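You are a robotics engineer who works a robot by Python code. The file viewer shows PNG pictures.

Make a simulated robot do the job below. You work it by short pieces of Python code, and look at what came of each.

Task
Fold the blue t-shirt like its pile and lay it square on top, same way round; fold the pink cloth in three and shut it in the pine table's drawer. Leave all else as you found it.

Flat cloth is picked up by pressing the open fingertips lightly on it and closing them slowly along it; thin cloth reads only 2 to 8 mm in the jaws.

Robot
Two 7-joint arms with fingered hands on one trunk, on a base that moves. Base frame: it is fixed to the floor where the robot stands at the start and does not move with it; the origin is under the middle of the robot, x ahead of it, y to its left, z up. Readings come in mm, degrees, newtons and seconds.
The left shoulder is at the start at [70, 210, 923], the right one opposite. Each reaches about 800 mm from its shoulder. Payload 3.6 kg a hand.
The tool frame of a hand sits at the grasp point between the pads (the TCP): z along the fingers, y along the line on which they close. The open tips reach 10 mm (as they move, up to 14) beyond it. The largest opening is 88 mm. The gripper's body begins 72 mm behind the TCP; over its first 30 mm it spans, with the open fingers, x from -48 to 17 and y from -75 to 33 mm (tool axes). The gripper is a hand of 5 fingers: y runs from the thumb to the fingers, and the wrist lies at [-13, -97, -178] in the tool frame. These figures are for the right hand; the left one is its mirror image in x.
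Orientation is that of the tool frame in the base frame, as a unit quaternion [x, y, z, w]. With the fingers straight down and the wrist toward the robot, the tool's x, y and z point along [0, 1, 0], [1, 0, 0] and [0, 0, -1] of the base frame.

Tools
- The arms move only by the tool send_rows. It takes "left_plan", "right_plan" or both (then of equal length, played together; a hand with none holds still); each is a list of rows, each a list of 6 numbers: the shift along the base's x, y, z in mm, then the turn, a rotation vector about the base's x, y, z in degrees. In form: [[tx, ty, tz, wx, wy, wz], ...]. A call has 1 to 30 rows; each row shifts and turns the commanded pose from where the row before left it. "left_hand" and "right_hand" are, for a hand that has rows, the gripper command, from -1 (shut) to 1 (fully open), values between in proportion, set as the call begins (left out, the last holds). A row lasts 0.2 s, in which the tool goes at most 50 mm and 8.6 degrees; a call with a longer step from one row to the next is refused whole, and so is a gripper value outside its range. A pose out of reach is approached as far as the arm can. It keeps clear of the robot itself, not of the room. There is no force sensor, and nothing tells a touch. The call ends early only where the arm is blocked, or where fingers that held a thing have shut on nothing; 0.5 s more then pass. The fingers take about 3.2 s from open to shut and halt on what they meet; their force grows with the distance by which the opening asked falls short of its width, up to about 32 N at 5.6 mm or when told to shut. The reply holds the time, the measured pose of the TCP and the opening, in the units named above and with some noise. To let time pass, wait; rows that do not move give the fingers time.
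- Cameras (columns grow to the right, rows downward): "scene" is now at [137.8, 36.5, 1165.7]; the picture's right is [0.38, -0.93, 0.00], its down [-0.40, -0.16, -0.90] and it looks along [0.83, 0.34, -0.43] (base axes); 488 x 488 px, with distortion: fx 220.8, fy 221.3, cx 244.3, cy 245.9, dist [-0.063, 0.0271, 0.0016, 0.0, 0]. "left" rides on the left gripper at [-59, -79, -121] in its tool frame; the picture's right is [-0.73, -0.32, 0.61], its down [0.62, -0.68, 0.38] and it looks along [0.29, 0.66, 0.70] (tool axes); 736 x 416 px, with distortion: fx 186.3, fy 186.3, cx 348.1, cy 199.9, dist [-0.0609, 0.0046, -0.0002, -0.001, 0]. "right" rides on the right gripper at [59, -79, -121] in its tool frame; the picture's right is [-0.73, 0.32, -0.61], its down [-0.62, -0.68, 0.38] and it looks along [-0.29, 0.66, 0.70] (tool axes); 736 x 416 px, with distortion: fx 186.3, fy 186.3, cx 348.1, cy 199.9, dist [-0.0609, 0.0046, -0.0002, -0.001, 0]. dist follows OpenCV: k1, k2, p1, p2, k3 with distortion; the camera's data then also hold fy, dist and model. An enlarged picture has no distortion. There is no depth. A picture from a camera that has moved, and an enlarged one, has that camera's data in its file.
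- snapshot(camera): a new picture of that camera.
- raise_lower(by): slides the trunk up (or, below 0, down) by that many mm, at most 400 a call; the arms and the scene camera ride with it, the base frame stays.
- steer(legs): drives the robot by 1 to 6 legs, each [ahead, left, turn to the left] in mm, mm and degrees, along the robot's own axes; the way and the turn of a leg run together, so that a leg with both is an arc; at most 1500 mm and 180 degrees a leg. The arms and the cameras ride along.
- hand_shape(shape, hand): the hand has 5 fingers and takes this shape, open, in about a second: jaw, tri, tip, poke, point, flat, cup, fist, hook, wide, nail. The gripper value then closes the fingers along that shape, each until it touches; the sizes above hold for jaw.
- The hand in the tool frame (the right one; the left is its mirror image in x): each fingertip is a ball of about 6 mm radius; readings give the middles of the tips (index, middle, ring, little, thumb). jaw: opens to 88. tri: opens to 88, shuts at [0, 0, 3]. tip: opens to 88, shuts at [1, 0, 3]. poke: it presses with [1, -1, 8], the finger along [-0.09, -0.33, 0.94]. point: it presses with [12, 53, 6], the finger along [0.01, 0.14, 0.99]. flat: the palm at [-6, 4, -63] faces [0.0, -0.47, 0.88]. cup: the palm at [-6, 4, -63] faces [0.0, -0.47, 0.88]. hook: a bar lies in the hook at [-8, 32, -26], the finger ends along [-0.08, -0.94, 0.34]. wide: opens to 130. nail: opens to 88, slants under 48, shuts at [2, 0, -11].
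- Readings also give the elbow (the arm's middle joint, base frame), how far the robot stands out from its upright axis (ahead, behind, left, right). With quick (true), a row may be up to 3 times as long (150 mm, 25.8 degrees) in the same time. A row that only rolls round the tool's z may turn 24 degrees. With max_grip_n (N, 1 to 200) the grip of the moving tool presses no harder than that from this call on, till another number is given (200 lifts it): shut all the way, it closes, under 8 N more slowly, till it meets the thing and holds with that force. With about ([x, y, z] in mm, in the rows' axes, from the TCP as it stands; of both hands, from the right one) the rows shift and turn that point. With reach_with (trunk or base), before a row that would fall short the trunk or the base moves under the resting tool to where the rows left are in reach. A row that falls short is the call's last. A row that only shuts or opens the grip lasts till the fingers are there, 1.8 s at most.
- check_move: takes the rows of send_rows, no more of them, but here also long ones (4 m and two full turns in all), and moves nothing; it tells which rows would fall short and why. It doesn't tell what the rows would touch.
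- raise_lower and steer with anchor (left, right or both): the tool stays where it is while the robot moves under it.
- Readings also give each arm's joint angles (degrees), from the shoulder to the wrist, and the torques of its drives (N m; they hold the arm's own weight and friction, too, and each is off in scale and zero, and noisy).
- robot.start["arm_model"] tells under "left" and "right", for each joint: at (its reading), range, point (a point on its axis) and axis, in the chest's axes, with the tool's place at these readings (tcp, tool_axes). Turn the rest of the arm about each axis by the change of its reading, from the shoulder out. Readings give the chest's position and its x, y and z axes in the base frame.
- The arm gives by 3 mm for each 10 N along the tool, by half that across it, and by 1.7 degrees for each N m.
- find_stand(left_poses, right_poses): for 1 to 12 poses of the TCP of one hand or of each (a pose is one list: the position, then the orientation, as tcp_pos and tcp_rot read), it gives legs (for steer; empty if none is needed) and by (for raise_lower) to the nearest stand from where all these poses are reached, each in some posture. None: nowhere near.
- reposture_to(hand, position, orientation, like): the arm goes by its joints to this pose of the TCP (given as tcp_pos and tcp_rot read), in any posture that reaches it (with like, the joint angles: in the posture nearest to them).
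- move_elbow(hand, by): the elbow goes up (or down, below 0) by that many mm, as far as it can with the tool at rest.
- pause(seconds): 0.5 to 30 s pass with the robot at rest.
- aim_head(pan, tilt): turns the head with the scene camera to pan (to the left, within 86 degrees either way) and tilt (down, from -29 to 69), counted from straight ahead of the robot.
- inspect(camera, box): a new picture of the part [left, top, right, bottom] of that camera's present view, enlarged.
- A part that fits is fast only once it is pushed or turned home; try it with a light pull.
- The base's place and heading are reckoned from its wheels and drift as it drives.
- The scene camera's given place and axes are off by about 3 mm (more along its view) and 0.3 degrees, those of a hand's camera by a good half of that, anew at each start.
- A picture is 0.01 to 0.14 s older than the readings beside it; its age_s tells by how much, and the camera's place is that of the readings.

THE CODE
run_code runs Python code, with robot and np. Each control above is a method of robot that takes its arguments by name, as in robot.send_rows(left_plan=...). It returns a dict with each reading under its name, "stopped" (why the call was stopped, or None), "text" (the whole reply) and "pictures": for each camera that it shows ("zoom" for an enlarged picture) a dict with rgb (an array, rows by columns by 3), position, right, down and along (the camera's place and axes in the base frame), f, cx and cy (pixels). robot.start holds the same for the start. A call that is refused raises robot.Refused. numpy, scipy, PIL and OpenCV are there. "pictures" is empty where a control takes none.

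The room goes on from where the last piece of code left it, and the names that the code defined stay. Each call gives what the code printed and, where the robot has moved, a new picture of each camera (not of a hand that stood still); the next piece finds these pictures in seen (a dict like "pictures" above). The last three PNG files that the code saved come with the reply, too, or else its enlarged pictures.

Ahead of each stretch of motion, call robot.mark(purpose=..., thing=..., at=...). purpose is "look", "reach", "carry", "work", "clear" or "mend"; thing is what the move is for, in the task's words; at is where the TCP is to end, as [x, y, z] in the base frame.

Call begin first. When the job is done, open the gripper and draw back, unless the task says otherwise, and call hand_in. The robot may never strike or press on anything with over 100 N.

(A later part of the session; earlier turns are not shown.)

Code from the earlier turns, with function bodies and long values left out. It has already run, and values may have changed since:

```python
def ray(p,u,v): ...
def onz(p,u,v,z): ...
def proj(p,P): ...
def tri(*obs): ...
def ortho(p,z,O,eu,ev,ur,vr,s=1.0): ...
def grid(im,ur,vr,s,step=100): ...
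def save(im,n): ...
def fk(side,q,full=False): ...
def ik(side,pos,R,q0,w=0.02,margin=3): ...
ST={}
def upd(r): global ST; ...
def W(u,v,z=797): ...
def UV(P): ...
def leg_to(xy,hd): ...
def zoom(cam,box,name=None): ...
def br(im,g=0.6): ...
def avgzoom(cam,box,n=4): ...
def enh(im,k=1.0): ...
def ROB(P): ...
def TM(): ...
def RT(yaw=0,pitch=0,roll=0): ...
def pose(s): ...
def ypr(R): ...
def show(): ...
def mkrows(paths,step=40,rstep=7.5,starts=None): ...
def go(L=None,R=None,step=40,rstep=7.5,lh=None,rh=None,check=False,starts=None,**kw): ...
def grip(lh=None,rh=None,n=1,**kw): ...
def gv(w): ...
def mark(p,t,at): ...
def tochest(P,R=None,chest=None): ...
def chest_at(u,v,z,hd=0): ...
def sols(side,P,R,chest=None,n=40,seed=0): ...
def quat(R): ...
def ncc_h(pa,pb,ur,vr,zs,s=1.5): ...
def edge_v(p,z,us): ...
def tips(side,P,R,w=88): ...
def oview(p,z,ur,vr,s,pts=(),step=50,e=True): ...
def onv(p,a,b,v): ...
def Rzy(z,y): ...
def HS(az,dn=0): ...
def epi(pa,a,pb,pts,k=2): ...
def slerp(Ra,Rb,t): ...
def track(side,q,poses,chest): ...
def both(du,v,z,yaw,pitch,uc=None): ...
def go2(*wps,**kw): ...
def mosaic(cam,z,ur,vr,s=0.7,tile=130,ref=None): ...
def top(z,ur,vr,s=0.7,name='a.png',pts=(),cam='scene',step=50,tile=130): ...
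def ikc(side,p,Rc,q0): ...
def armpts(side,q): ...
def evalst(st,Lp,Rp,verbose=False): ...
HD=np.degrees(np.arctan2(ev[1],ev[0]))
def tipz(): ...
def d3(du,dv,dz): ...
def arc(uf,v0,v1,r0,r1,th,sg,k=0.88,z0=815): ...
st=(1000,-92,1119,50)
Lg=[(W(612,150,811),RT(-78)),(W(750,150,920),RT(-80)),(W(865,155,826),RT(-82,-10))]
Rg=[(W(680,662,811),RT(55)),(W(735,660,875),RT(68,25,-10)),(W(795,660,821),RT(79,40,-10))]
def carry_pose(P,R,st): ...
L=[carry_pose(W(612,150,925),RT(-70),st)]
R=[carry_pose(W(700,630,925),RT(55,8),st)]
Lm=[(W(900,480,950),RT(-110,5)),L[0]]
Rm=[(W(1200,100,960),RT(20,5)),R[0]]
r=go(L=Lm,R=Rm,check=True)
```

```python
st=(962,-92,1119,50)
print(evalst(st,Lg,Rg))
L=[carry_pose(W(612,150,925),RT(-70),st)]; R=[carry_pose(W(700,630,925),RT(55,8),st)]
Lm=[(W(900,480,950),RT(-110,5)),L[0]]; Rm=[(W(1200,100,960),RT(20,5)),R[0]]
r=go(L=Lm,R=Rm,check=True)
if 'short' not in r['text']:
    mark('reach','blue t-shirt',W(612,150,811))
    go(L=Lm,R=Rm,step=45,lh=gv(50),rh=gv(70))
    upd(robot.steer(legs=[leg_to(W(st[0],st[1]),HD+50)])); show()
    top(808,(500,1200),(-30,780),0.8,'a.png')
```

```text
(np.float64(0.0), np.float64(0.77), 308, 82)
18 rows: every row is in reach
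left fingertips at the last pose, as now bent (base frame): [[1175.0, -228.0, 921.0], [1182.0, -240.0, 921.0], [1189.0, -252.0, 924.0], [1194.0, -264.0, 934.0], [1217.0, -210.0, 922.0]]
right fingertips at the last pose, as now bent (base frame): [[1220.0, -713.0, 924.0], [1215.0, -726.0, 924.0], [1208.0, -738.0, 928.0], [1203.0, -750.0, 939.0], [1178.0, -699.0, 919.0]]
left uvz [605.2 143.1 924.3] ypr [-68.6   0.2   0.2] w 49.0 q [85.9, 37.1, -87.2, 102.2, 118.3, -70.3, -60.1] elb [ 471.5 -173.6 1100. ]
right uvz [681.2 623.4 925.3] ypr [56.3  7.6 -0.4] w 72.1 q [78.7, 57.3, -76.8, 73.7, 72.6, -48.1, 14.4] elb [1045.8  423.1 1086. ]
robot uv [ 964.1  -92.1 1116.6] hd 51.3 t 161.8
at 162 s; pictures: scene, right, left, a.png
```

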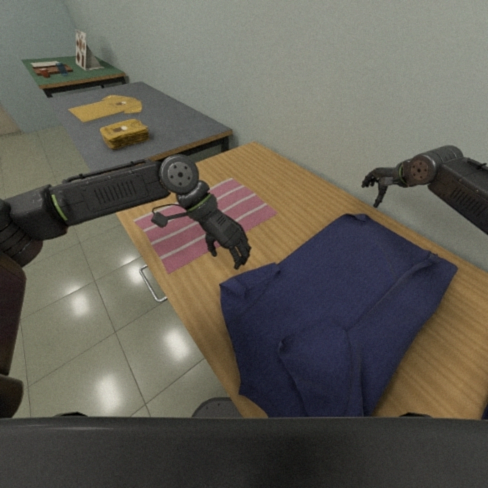

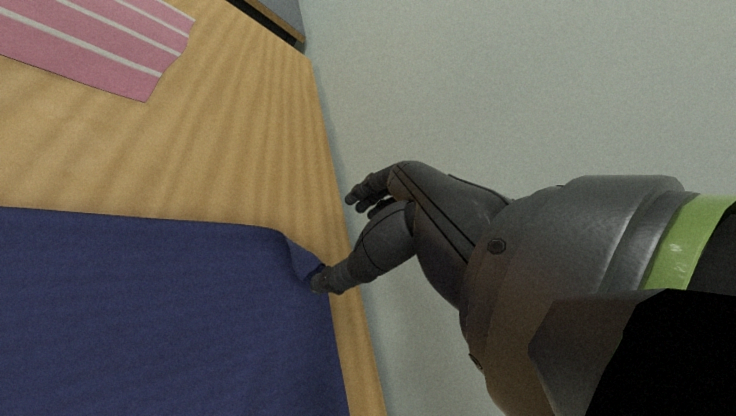

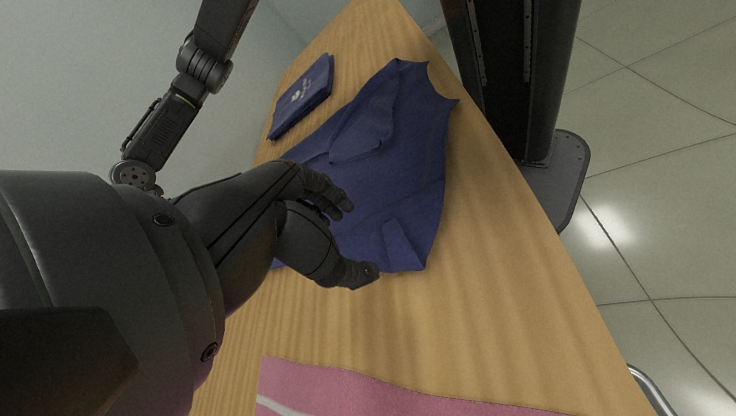

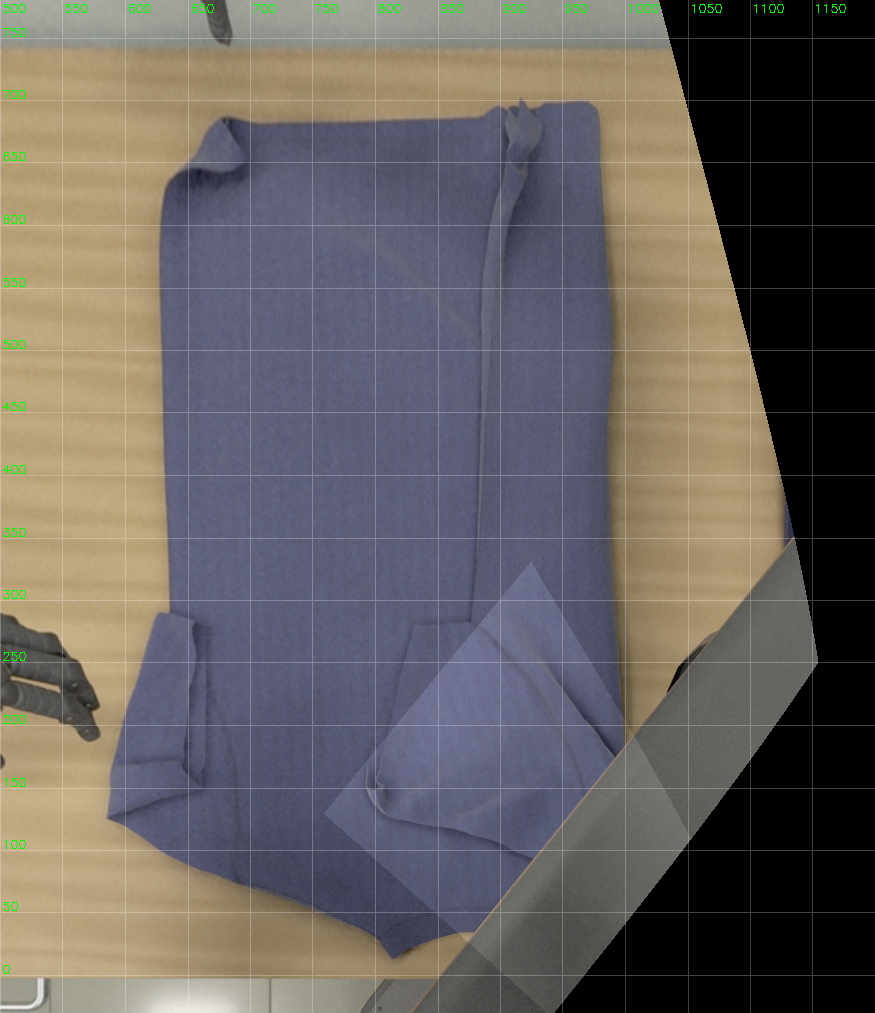

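```python
pts=np.vstack([tips('left',W(605,152,809),RT(-80),44),tips('right',W(678,655,809),RT(48),72)])
top(808,(560,800),(540,760),0.3,'b.png',pts,cam='right',tile=200)
top(808,(520,860),(-10,320),0.4,'c.png',pts,cam='left',tile=200)
z=avgzoom('right',[255,205,365,315],2); save(enh(z['rgb'],1.5),'a.png')
```

```text
at 162 s; pictures: b.png, c.png, a.png
```

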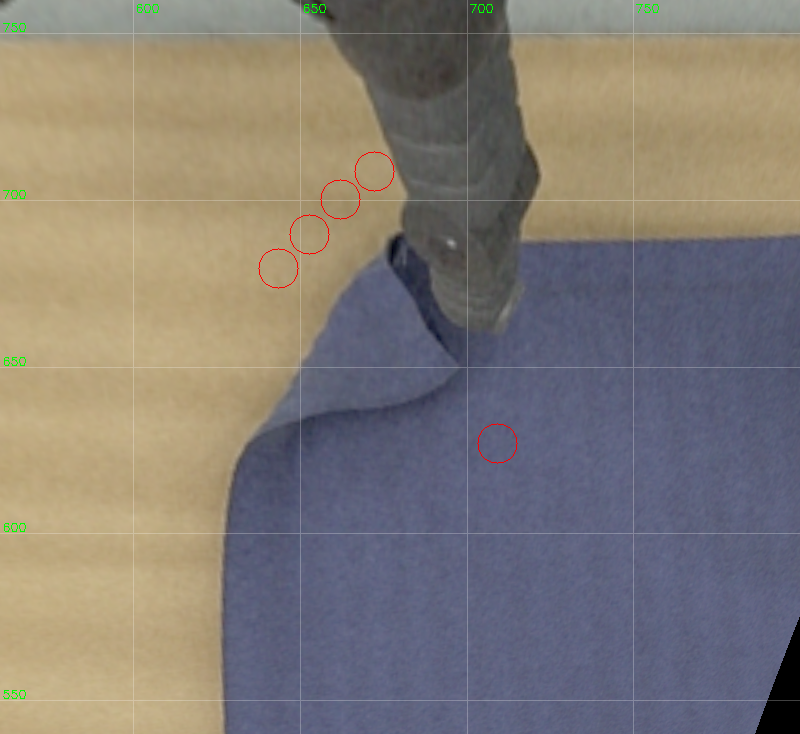

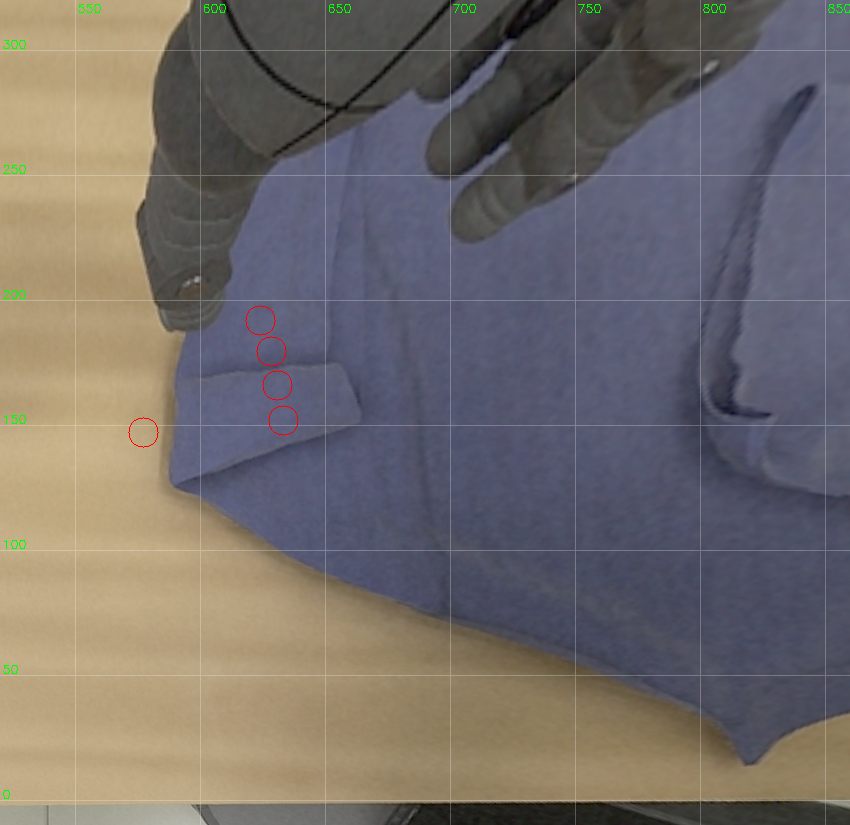

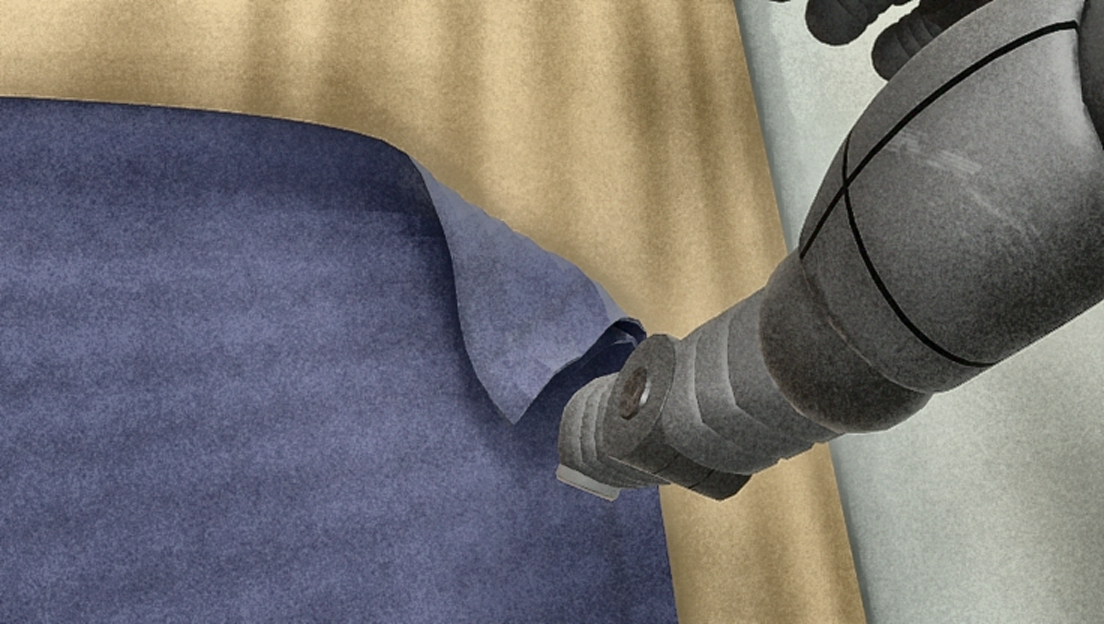

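```python
RL=RT(-80); RR=RT(36,-1.5)
L=[(W(602,150,840),RL),(W(602,150,810),RL)]; R=[(W(669,646,840),RR),(W(669,646,812.5),RR)]
r=go(L=L,R=R,check=True)
if 'short' not in r['text']:
    mark('reach','blue t-shirt',W(602,150,810))
    go(L=L,R=R,step=[22,7],lh=gv(38),rh=gv(60)); show(); tipz()
    z1=zoom('left',[310,180,420,290]); z2=zoom('right',[280,180,400,300]); save(np.vstack([enh(z1['rgb'],1.4),enh(z2['rgb'],1.4)]),'a.png')
```

```text
4 rows: every row is in reach
left fingertips at the last pose, as now bent (base frame): [[992.0, 155.0, 807.0], [1004.0, 162.0, 807.0], [1016.0, 169.0, 810.0], [1028.0, 174.0, 820.0], [964.0, 211.0, 808.0]]
right fingertips at the last pose, as now bent (base frame): [[1486.0, 331.0, 807.0], [1498.0, 324.0, 807.0], [1510.0, 316.0, 811.0], [1520.0, 309.0, 823.0], [1445.0, 260.0, 810.0]]
left uvz [602.7 150.6 812.9] ypr [-80.1   0.4   0. ] w 37.1 q [77.4, 30.2, -94.9, 90.1, 116.4, -68.9, -80.7] elb [ 483.4 -141.8 1053. ]
right uvz [669.4 646.2 812.4] ypr [36.  -1.6  0. ] w 62.2 q [72.5, 41.7, -79.8, 50.6, 62.8, -48.8, 31.9] elb [ 968.7  408.1 1047. ]
robot uv [ 964.1  -92.2 1116.5] hd 51.2 t 164.3
left [[628.3, 150.2, 809.9], [624.7, 163.3, 810.0], [623.5, 178.3, 814.2], [623.2, 188.9, 823.1], [576.8, 145.5, 809.5]]
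right [[645.0, 671.7, 807.2], [655.7, 680.2, 807.4], [666.0, 689.2, 811.8], [675.7, 697.1, 822.7], [690.8, 617.6, 810.6]]
at 164 s; pictures: scene, right, left, a.png
```

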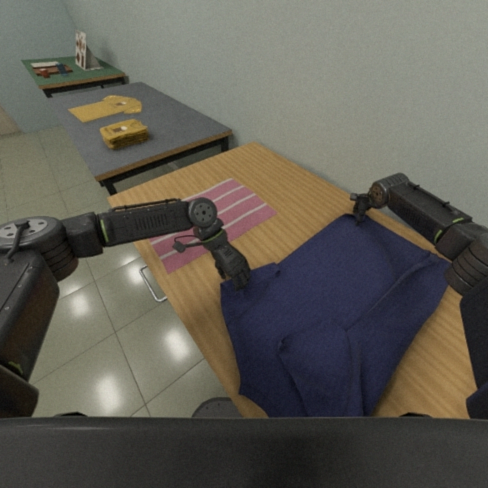

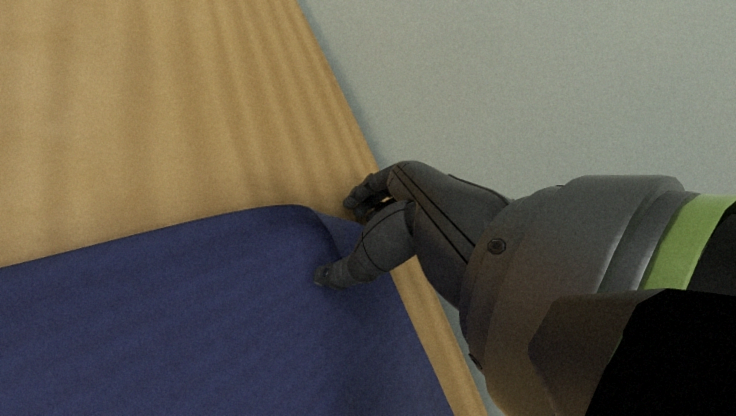

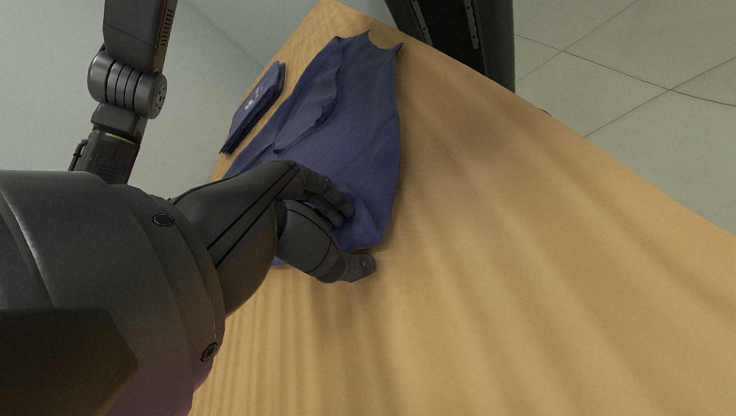

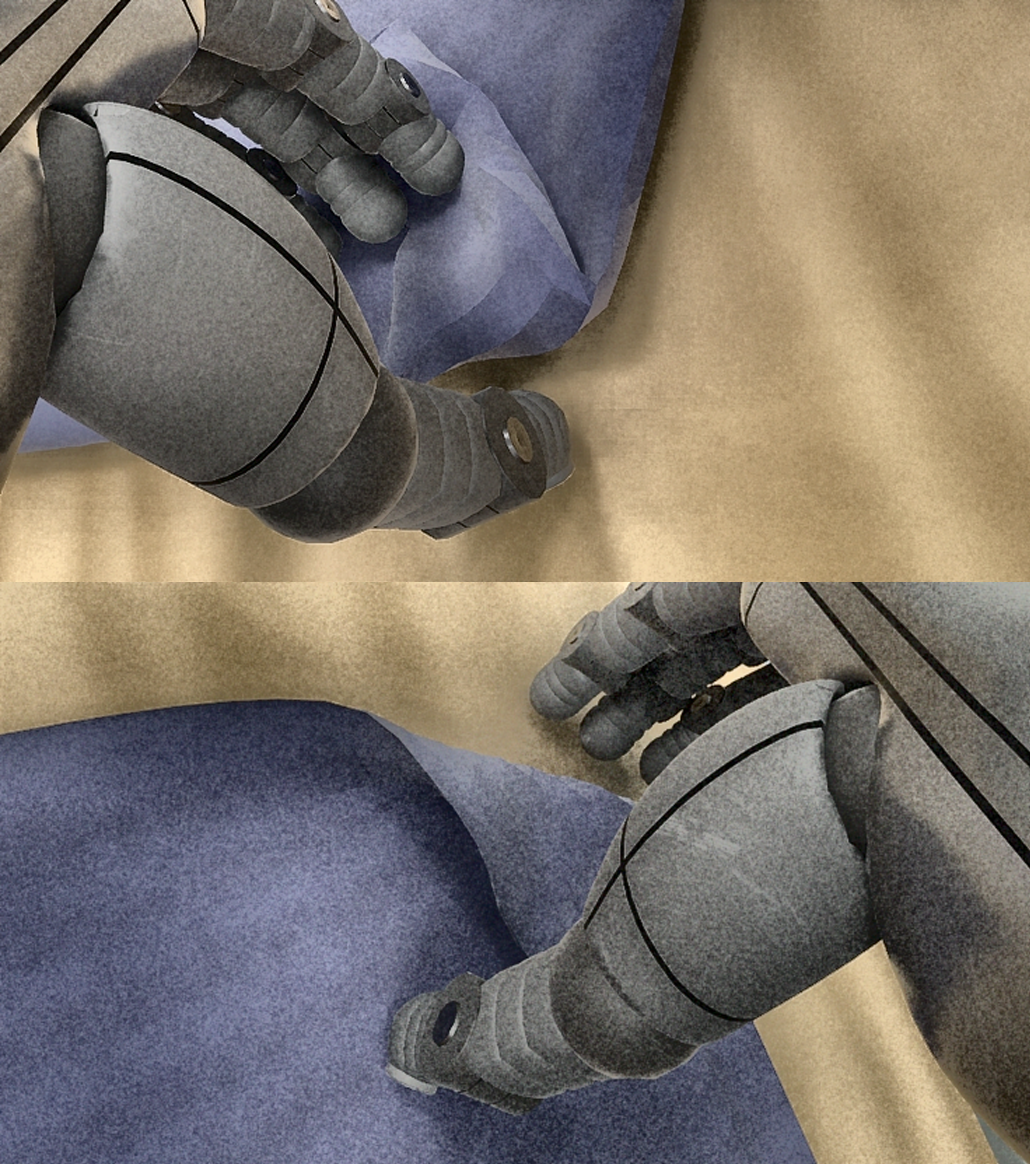

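```python
yr=np.array([-np.sin(np.radians(36)),np.cos(np.radians(36))])
rp=[d3(*(yr*20/10),dz) for dz in (1.5,0.5,0,0,0,0,0,-0.5,-1,-1)]+[[0]*6]*4
lp=[d3(15/7,2.5/7,0)]*7+[[0]*6]*7
upd(robot.send_rows(left_plan=lp,right_plan=rp,left_hand=-1,right_hand=-1,max_grip_n=15)); show(); tipz(); print(ST['left_fingertips'],ST['right_fingertips'])
z1=zoom('left',[310,180,420,290]); z2=zoom('right',[280,180,400,300]); save(np.vstack([enh(z1['rgb'],1.4),enh(z2['rgb'],1.4)]),'a.png')
```

```text
left uvz [616.8 153.2 813. ] ypr [-80.1   0.    0.1] w 0.0 q [77.3, 29.4, -95.1, 92.1, 115.1, -67.4, -78.0] elb [ 483.8 -137.7 1052. ]
right uvz [657.5 662.5 812.2] ypr [36.  -1.6  0. ] w 0.0 q [73.5, 35.0, -77.9, 37.2, 66.6, -47.2, 22.8] elb [ 933.8  397.7 1046. ]
robot uv [ 964.   -92.1 1116.4] hd 51.2 t 167.2
left [[620.7, 145.6, 809.1], [620.6, 163.1, 809.8], [612.1, 175.3, 812.6], [610.2, 186.9, 823.2], [609.2, 151.4, 808.7]]
right [[652.7, 661.3, 809.5], [662.6, 667.3, 806.9], [676.7, 675.0, 811.6], [686.1, 683.4, 822.0], [661.3, 654.8, 808.3]]
[[-8.1, 2.5, 3.9], [9.1, 5.4, 3.2], [22.6, -0.8, 0.4], [34.4, -0.7, -10.1], [-0.5, -7.8, 4.3]] [[4.5, 1.9, 2.7], [-7.0, 1.0, 5.3], [-22.9, -1.2, 0.6], [-35.5, -0.2, -9.8], [1.4, -8.4, 4.1]]
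at 167 s; pictures: scene, right, left, a.png
```

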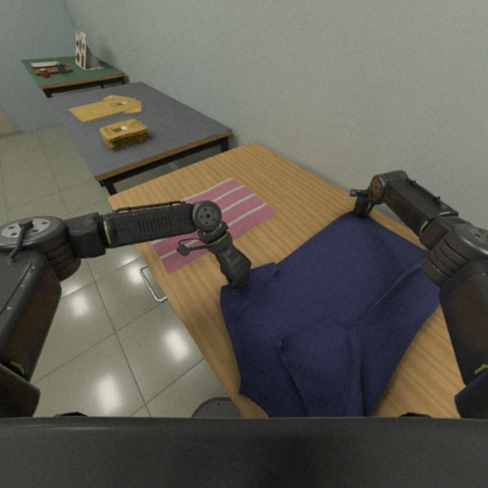

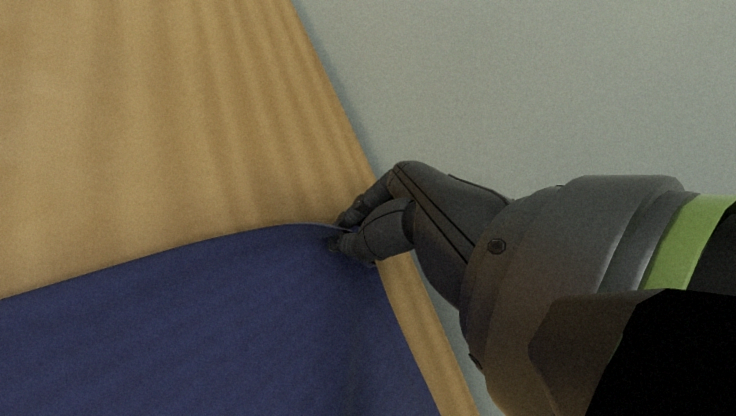

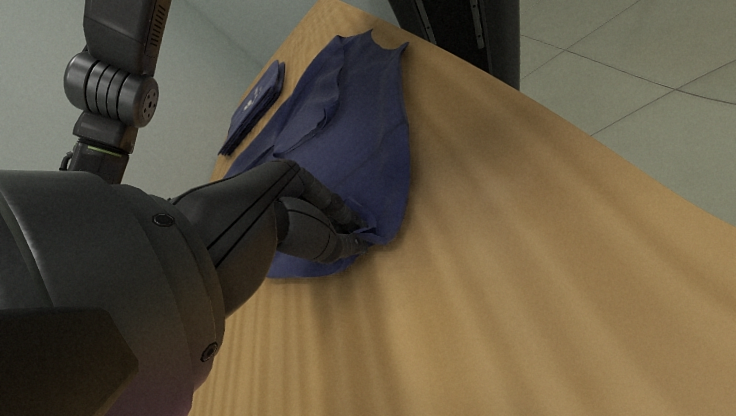

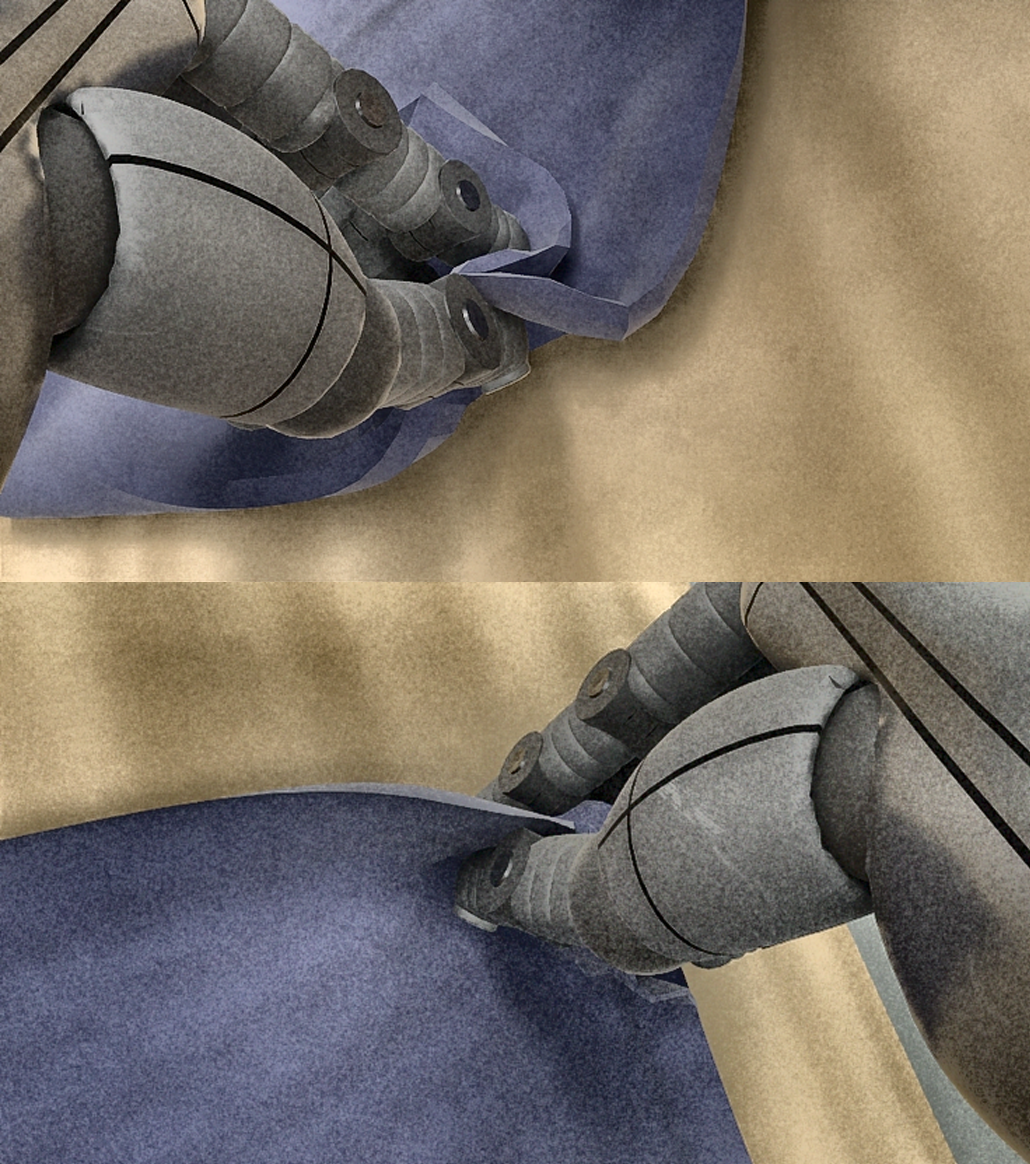

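```python
def lfold(th_):
    t=th_/180
    return (arc(737,153,158,122,118,th_,-1,0.88,813),RT(-80-2*t,-10*t)),(arc(711,662,662,55,52,th_,-1,0.95,814),RT(36+40*t,40*t,-10*t))
mark('work','blue t-shirt',W(852,158,826))
go2(lfold(25),lfold(50),step=20); show(); print(ST['left_fingertips'],ST['right_fingertips'])
```

```text
left uvz [661.4 154.1 889.4] ypr [-80.5  -2.8  -0.3] w 0.0 q [86.2, 28.1, -93.2, 103.5, 115.6, -68.4, -62.9] elb [ 480.4 -126.8 1096. ]
right uvz [677.2 662.5 851.1] ypr [46.9 11.1 -2.7] w 0.0 q [73.0, 51.6, -81.4, 63.6, 58.6, -36.8, 29.0] elb [1019.3  418.  1059. ]
robot uv [ 964.   -92.1 1116.6] hd 51.2 t 169.1
[[-8.1, 2.5, 3.9], [9.2, 4.5, 2.8], [22.6, -0.8, 0.4], [34.4, -0.7, -10.1], [1.0, -6.6, 3.0]] [[4.5, 1.9, 2.7], [-6.6, 0.5, 5.4], [-22.9, -1.2, 0.6], [-35.5, -0.2, -9.8], [1.4, -8.4, 4.1]]
at 169 s; pictures: scene, right, left
```

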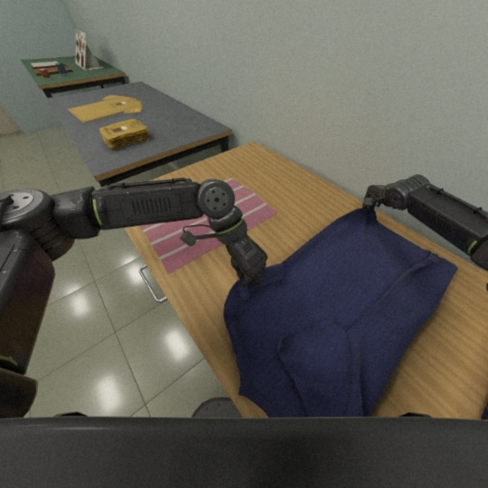

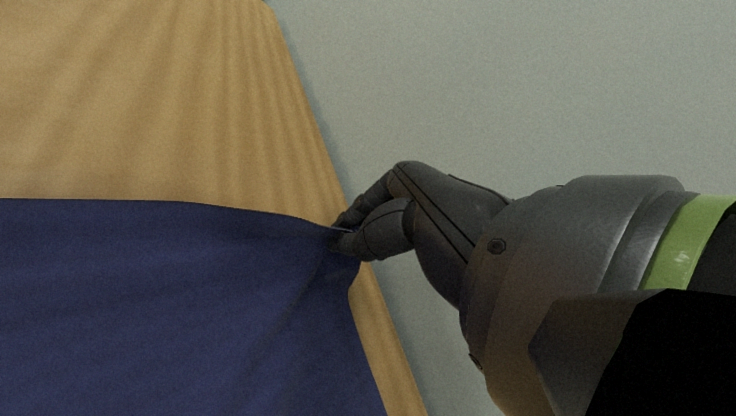

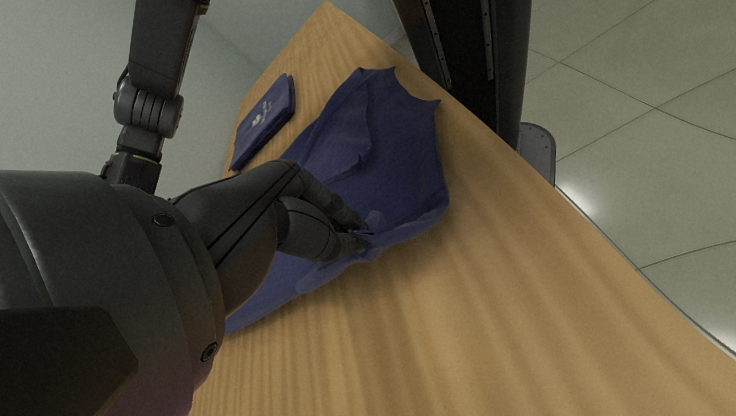

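```python
wp=[lfold(a) for a in (75,100,125,150)]
r=go2(*wp,step=22,check=True)
if 'short' not in r['text']:
    go2(*wp,step=22); show(); top(810,(550,1150),(-30,780),0.8,'a.png')
```

```text
12 rows: every row is in reach
left fingertips at the last pose, as now bent (base frame): [[1063.0, -41.0, 861.0], [1079.0, -35.0, 862.0], [1089.0, -24.0, 866.0], [1101.0, -20.0, 876.0], [1067.0, -29.0, 863.0]]
right fingertips at the last pose, as now bent (base frame): [[1508.0, 223.0, 837.0], [1519.0, 222.0, 836.0], [1536.0, 217.0, 840.0], [1547.0, 211.0, 851.0], [1512.0, 214.0, 830.0]]
left uvz [840.2 156.8 865.5] ypr [-81.7  -8.2   0.3] w 0.0 q [90.5, 4.6, -101.8, 114.8, 98.2, -52.7, -27.8] elb [ 539.2  -15.3 1114. ]
right uvz [756.3 662.  839.3] ypr [69.5 33.  -8.5] w 0.0 q [84.6, 68.0, -118.3, 73.3, 69.0, 14.6, 18.4] elb [1105.   415.9 1090. ]
robot uv [ 964.1  -92.2 1116.7] hd 51.2 t 172.4
at 172 s; pictures: scene, right, left, a.png
```

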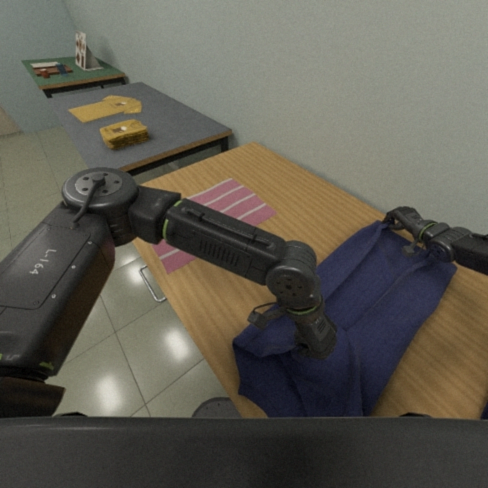

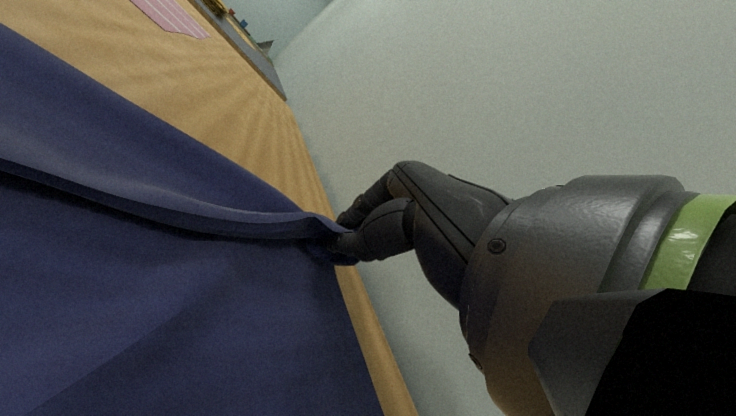

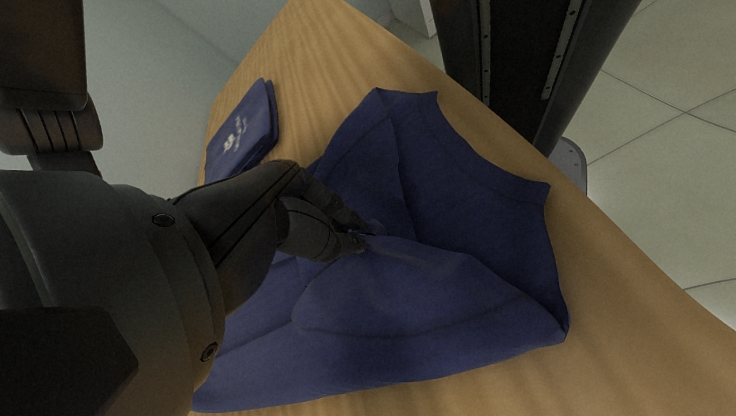

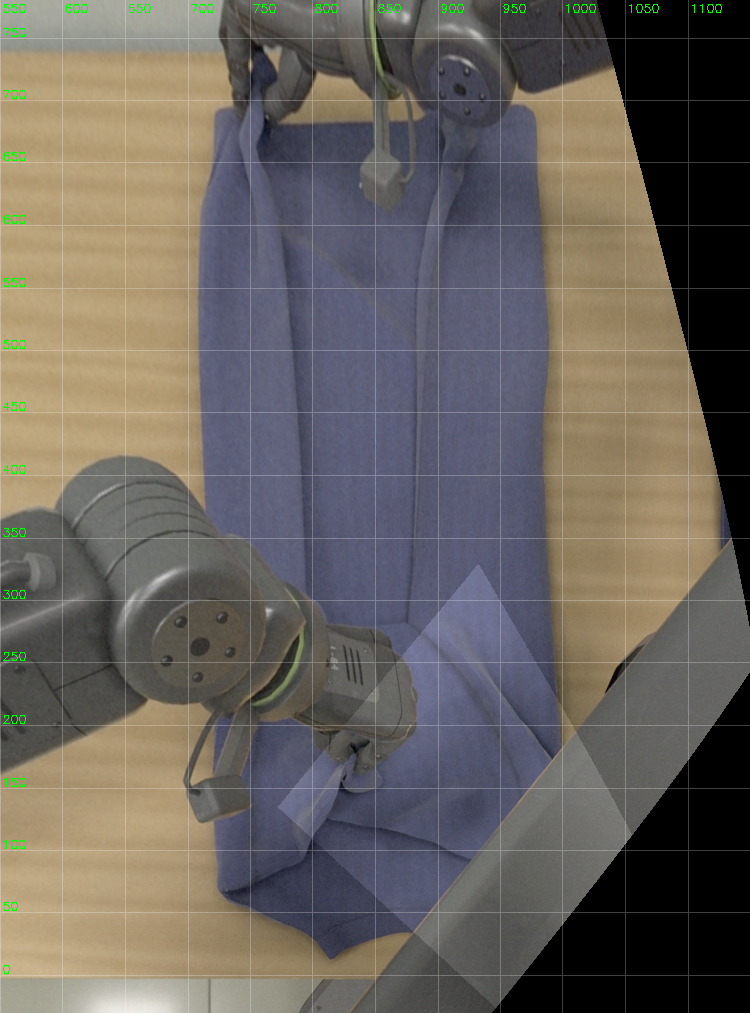

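```python
go(L=[(W(865,152,850),RT(-82,-10)),(W(882,148,830),RT(-82,-10))],R=[(W(756,661,829),RT(73,37,-9)),(W(755,660,821),RT(76,40,-10))],step=10); show()
top(810,(550,1150),(-30,780),0.8,'a.png')
```

```text
left uvz [881.6 148.2 830. ] ypr [-81.7 -10.   -0. ] w 0.0 q [85.5, -2.6, -105.0, 114.1, 87.9, -52.5, -18.1] elb [ 566.1   10.9 1086. ]
right uvz [754.5 659.3 821.4] ypr [75.7 40.5 -9.8] w 0.0 q [78.0, 64.2, -119.4, 64.9, 65.9, 31.5, 22.0] elb [1088.3  416.8 1071. ]
robot uv [ 964.1  -92.2 1117.3] hd 51.2 t 174.1
at 174 s; pictures: scene, right, left, a.png
```

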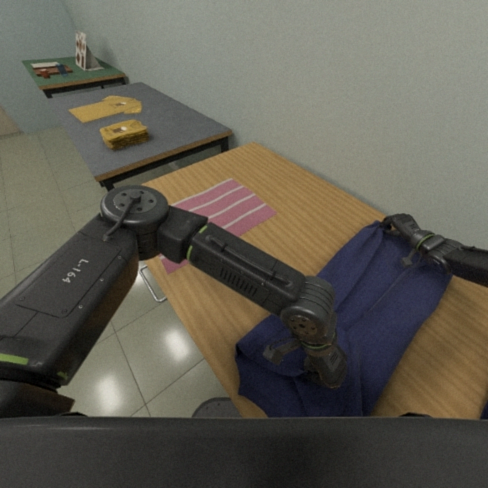

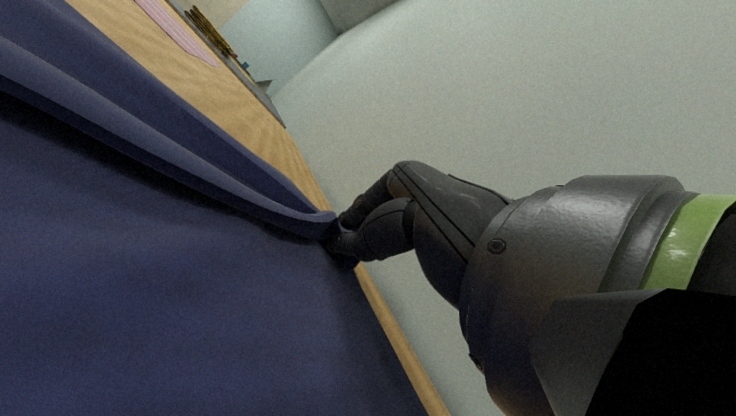

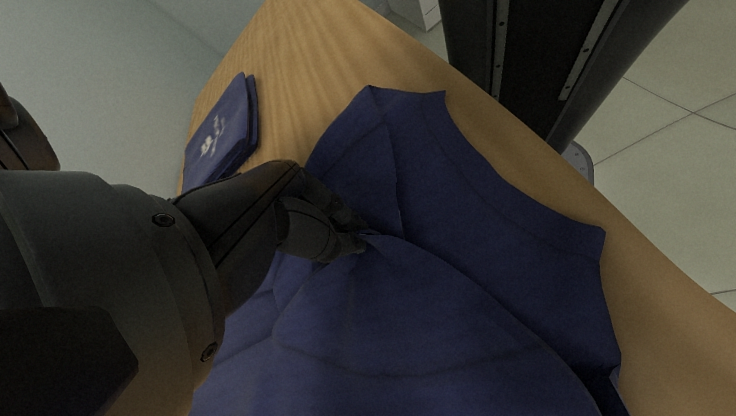

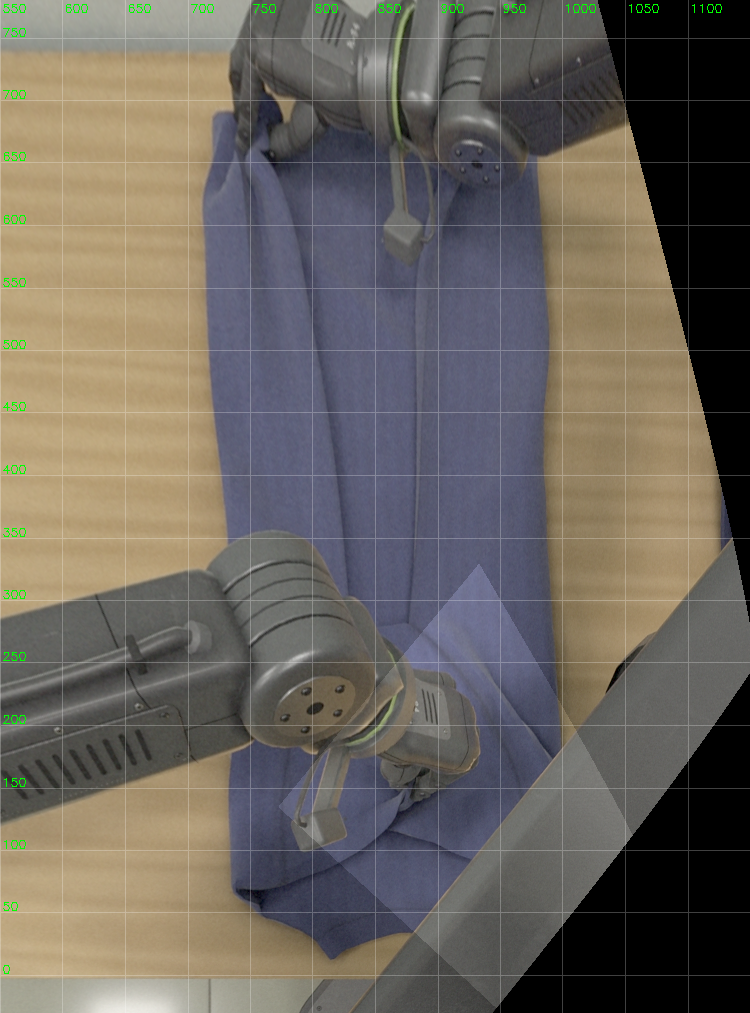

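```python
R=[(W(760,661,830),RT(76,38,-10)),(W(805,664,835),RT(76,35,-10)),(W(850,630,925),RT(65,20,-5))]
L=[(W(885,148,832),RT(-82,-10)),(W(903,150,842),RT(-82,-10)),(W(830,190,935),RT(-70,-3))]
r=go(L=L,R=R,check=True)
if 'short' not in r['text']:
    mark('clear','blue t-shirt',L[-1][0])
    go(L=L,R=R,step=[2,12,25],lh=gv(34),rh=gv(34)); show()
    top(810,(550,1150),(-30,780),0.8,'a.png')
```

```text
7 rows: every row is in reach
left fingertips at the last pose, as now bent (base frame): [[1092.0, -22.0, 930.0], [1106.0, -12.0, 931.0], [1114.0, 0.0, 935.0], [1124.0, 7.0, 945.0], [1093.0, -9.0, 932.0]]
right fingertips at the last pose, as now bent (base frame): [[1512.0, 124.0, 921.0], [1523.0, 122.0, 920.0], [1540.0, 117.0, 925.0], [1551.0, 113.0, 936.0], [1516.0, 113.0, 917.0]]
left uvz [829.5 190.3 935.1] ypr [-70.3  -3.3  -0.3] w 33.3 q [83.4, 7.2, -83.9, 111.9, 96.5, -65.2, -19.2] elb [ 531.5  -27.4 1084. ]
right uvz [850.1 630.7 923.6] ypr [65.1 19.9 -4.9] w 33.3 q [135.6, 89.1, -146.2, 93.8, -79.5, 22.5, 161.9] elb [1207.3  375.5 1114. ]
robot uv [ 964.1  -92.2 1116.2] hd 51.2 t 177.7
at 178 s; pictures: scene, right, left, a.png
```

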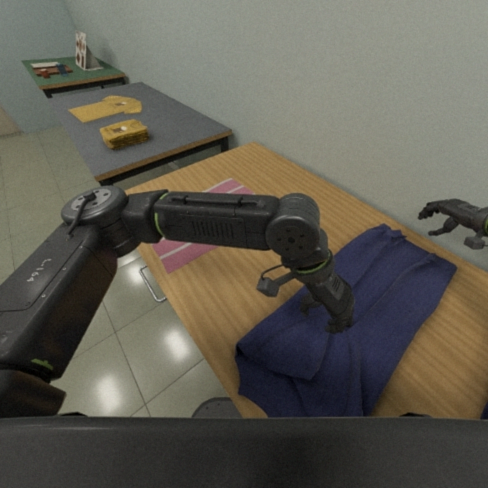

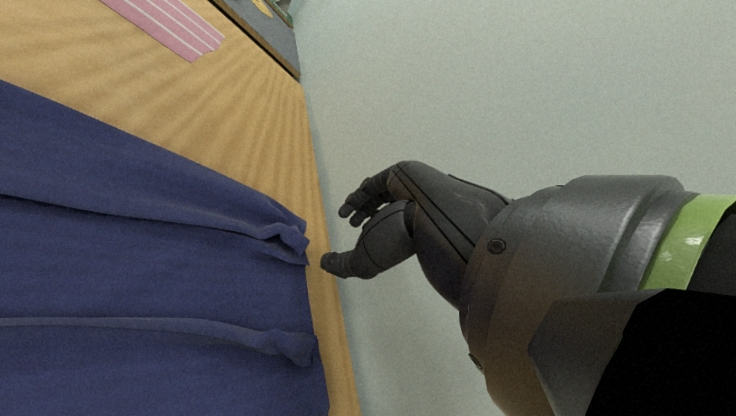

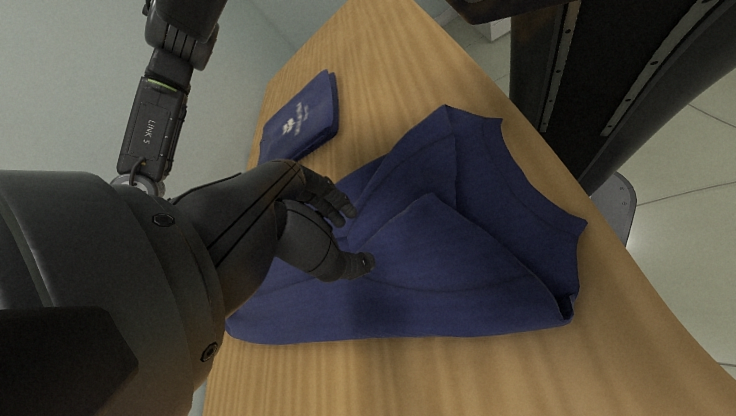

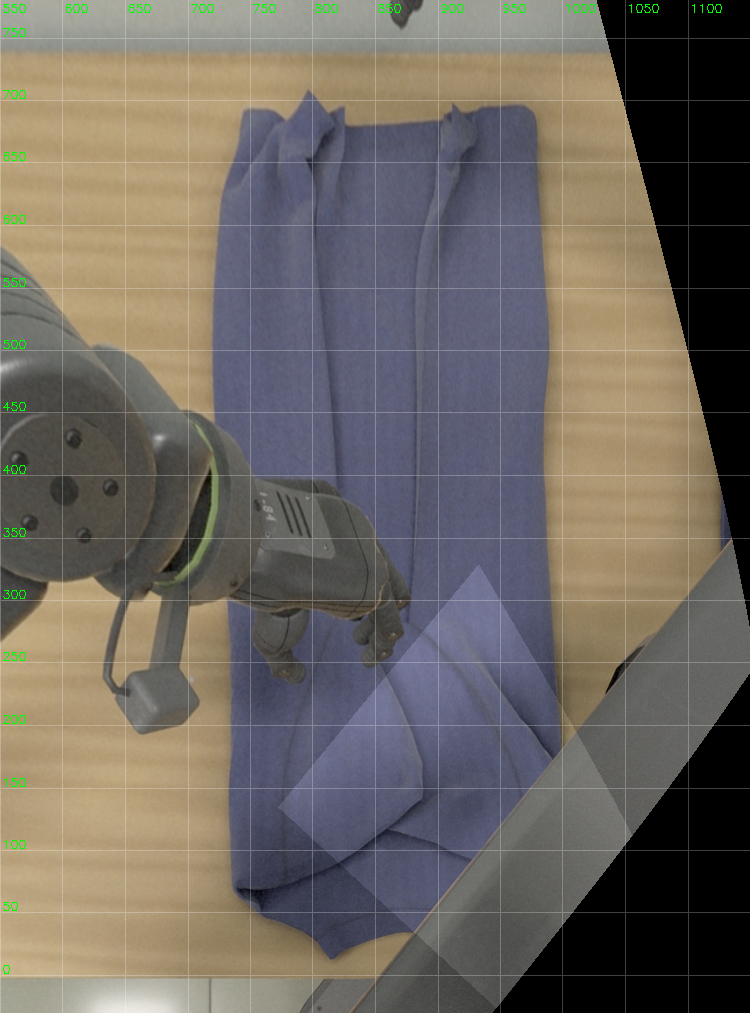

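```python
mark('reach','blue t-shirt',W(945,675,810))
upd(robot.steer(legs=[leg_to(W(860,-45),HD)])); show()
L=[(W(800,450,950),RT(-50,5)),(W(755,640,900),RT(-22,5))]
r=go(L=L,check=True)
if 'short' not in r['text']: go(L=L,step=45,lh=gv(50))
print([ (q.round()) for q in sols('right',W(965,640,915),RT(22,5),n=8)])
show()
```

```text
left uvz [993.  234.4 935. ] ypr [-121.4   -3.4   -0.2] w 33.3 q [83.4, 7.2, -83.9, 112.0, 96.4, -65.2, -19.0] elb [ 636.5  330.5 1084. ]
right uvz [1348.6  495.2  923.7] ypr [14.1 19.9 -5. ] w 33.3 q [135.6, 89.2, -146.2, 93.8, -79.4, 22.5, 161.8] elb [1373.4   57.1 1114. ]
robot uv [ 857.8  -46.3 1116.3] hd 0.2 t 180.5
16 rows: every row is in reach
left fingertips at the last pose, as now bent (base frame): [[1515.0, 206.0, 899.0], [1515.0, 220.0, 899.0], [1516.0, 234.0, 902.0], [1517.0, 246.0, 912.0], [1469.0, 213.0, 895.0]]
[array([  94.,   29., -102.,   72., -104.,   43., -149.]), array([ 85.,  29., -87.,  72.,  68., -50.,  27.])]
left uvz [756.3 639.6 899.1] ypr [-22.    4.8   0.1] w 49.0 q [79.6, 28.3, -80.9, 71.7, 62.5, -52.2, 26.3] elb [ 526.   303.5 1070. ]
right uvz [1348.6  495.5  923.4] ypr [14.1 19.9 -5. ] w 33.3 q [135.5, 89.3, -146.2, 93.7, -79.2, 22.6, 161.5] elb [1374.3   56.8 1114. ]
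robot uv [ 857.9  -46.4 1116.4] hd 0.2 t 184.9
at 185 s; pictures: scene, right, left
```

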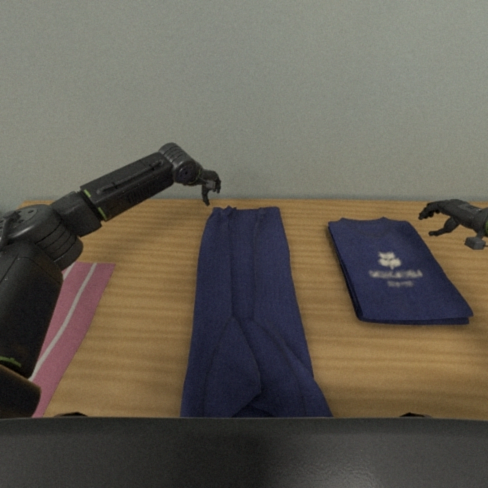

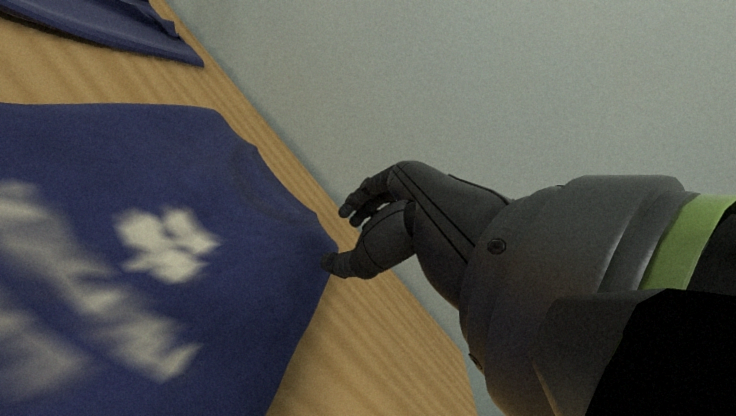

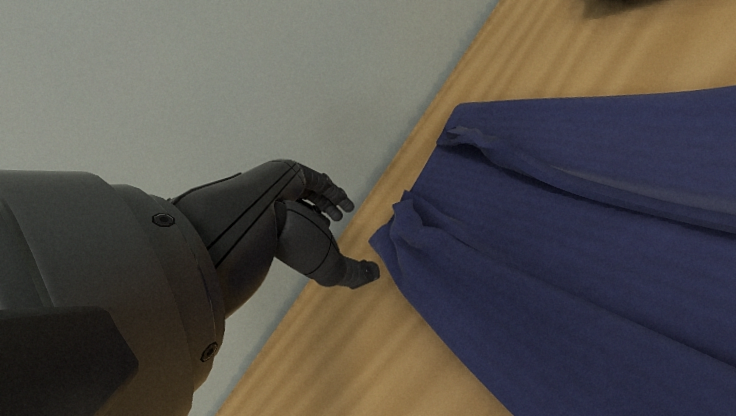

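```python
def jpath(side,q0,q1,n=11):
    c=np.array(ST['chest position']); A=np.array(ST['chest axes'])
    for t in np.linspace(0,1,n):
        q=np.array(q0)+(np.array(q1)-np.array(q0))*t; P=UV(c+armpts(side,q)@A); print(round(t,1),'tcp',P[-2].round(),'cam',P[-1].round(),'minz',P[:,2].min().round(),'maxv',P[:,1].max().round())
p,Rc=tochest(W(1010,580,960),RT(22,10)); q1,e=ikc('right',p,Rc,np.array([85,40,-80,85,68,-50,27.])); print(q1,e)
jpath('right',ST['right_joint angles'],q1)
r=go(R=[(W(965,640,900),RT(22,5)),(W(950,675,810),RT(20,0))],check=True)
```

```text
[ 89.1  46.7 -88.4  96.5  63.1 -50.8  37.2] 0.004197665837729607
0.0 tcp [1350.  494.  923.] cam [1310.  367. 1005.] minz 923.0 maxv 494.0
0.1 tcp [1317.  528.  969.] cam [1290.  387. 1031.] minz 969.0 maxv 528.0
0.2 tcp [1284.  559. 1012.] cam [1265.  409. 1052.] minz 1012.0 maxv 559.0
0.3 tcp [1255.  586. 1047.] cam [1236.  432. 1070.] minz 1047.0 maxv 586.0
0.4 tcp [1228.  609. 1071.] cam [1205.  455. 1084.] minz 1071.0 maxv 609.0
0.5 tcp [1202.  628. 1082.] cam [1172.  475. 1091.] minz 1082.0 maxv 628.0
0.6 tcp [1175.  641. 1076.] cam [1137.  491. 1093.] minz 1076.0 maxv 641.0
0.7 tcp [1144.  646. 1057.] cam [1101.  499. 1089.] minz 1057.0 maxv 646.0
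0.8 tcp [1106.  639. 1026.] cam [1064.  499. 1081.] minz 1026.0 maxv 639.0
0.9 tcp [1061.  617.  991.] cam [1027.  488. 1072.] minz 991.0 maxv 617.0
1.0 tcp [1010.  580.  960.] cam [ 992.  466. 1065.] minz 960.0 maxv 580.0
14 rows: every row is in reach
right fingertips at the last pose, as now bent (base frame): [[1608.0, 61.0, 806.0], [1617.0, 50.0, 807.0], [1626.0, 40.0, 810.0], [1636.0, 31.0, 820.0], [1575.0, 27.0, 807.0]]
at 185 s; pictures: scene
```

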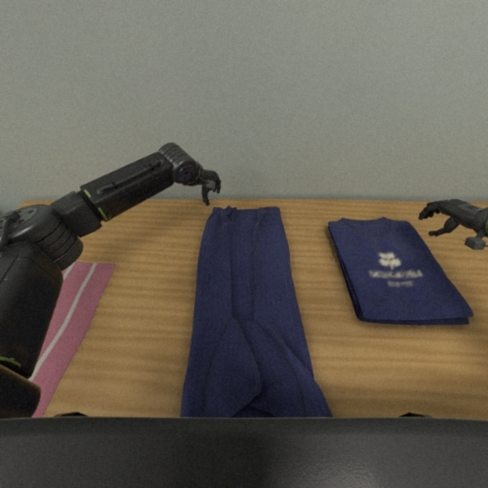

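```python
upd(robot.reposture_to(hand='right',position=[float(x) for x in W(975,625,915)],orientation=quat(RT(22,5)),like=[83,32,-83,76,65,-50,28])); show()
top(810,(650,1450),(80,760),0.7,'a.png')
top(810,(680,1040),(560,760),0.35,'b.png',cam='left',tile=200)
top(810,(680,1040),(560,760),0.35,'c.png',cam='right',tile=200)
```

```text
left uvz [755.1 640.2 899.6] ypr [-22.    4.8   0.1] w 49.0 q [79.7, 28.4, -80.9, 72.0, 62.5, -52.4, 26.4] elb [ 526.   303.5 1070. ]
right uvz [974.  625.1 915.7] ypr [22.   5.1  0. ] w 33.3 q [81.0, 33.4, -80.9, 78.8, 62.9, -54.1, 28.5] elb [1212.3  294.6 1078. ]
robot uv [ 857.8  -46.3 1115.8] hd 0.2 t 187.8
at 188 s; pictures: scene, right, a.png, b.png, c.png
```

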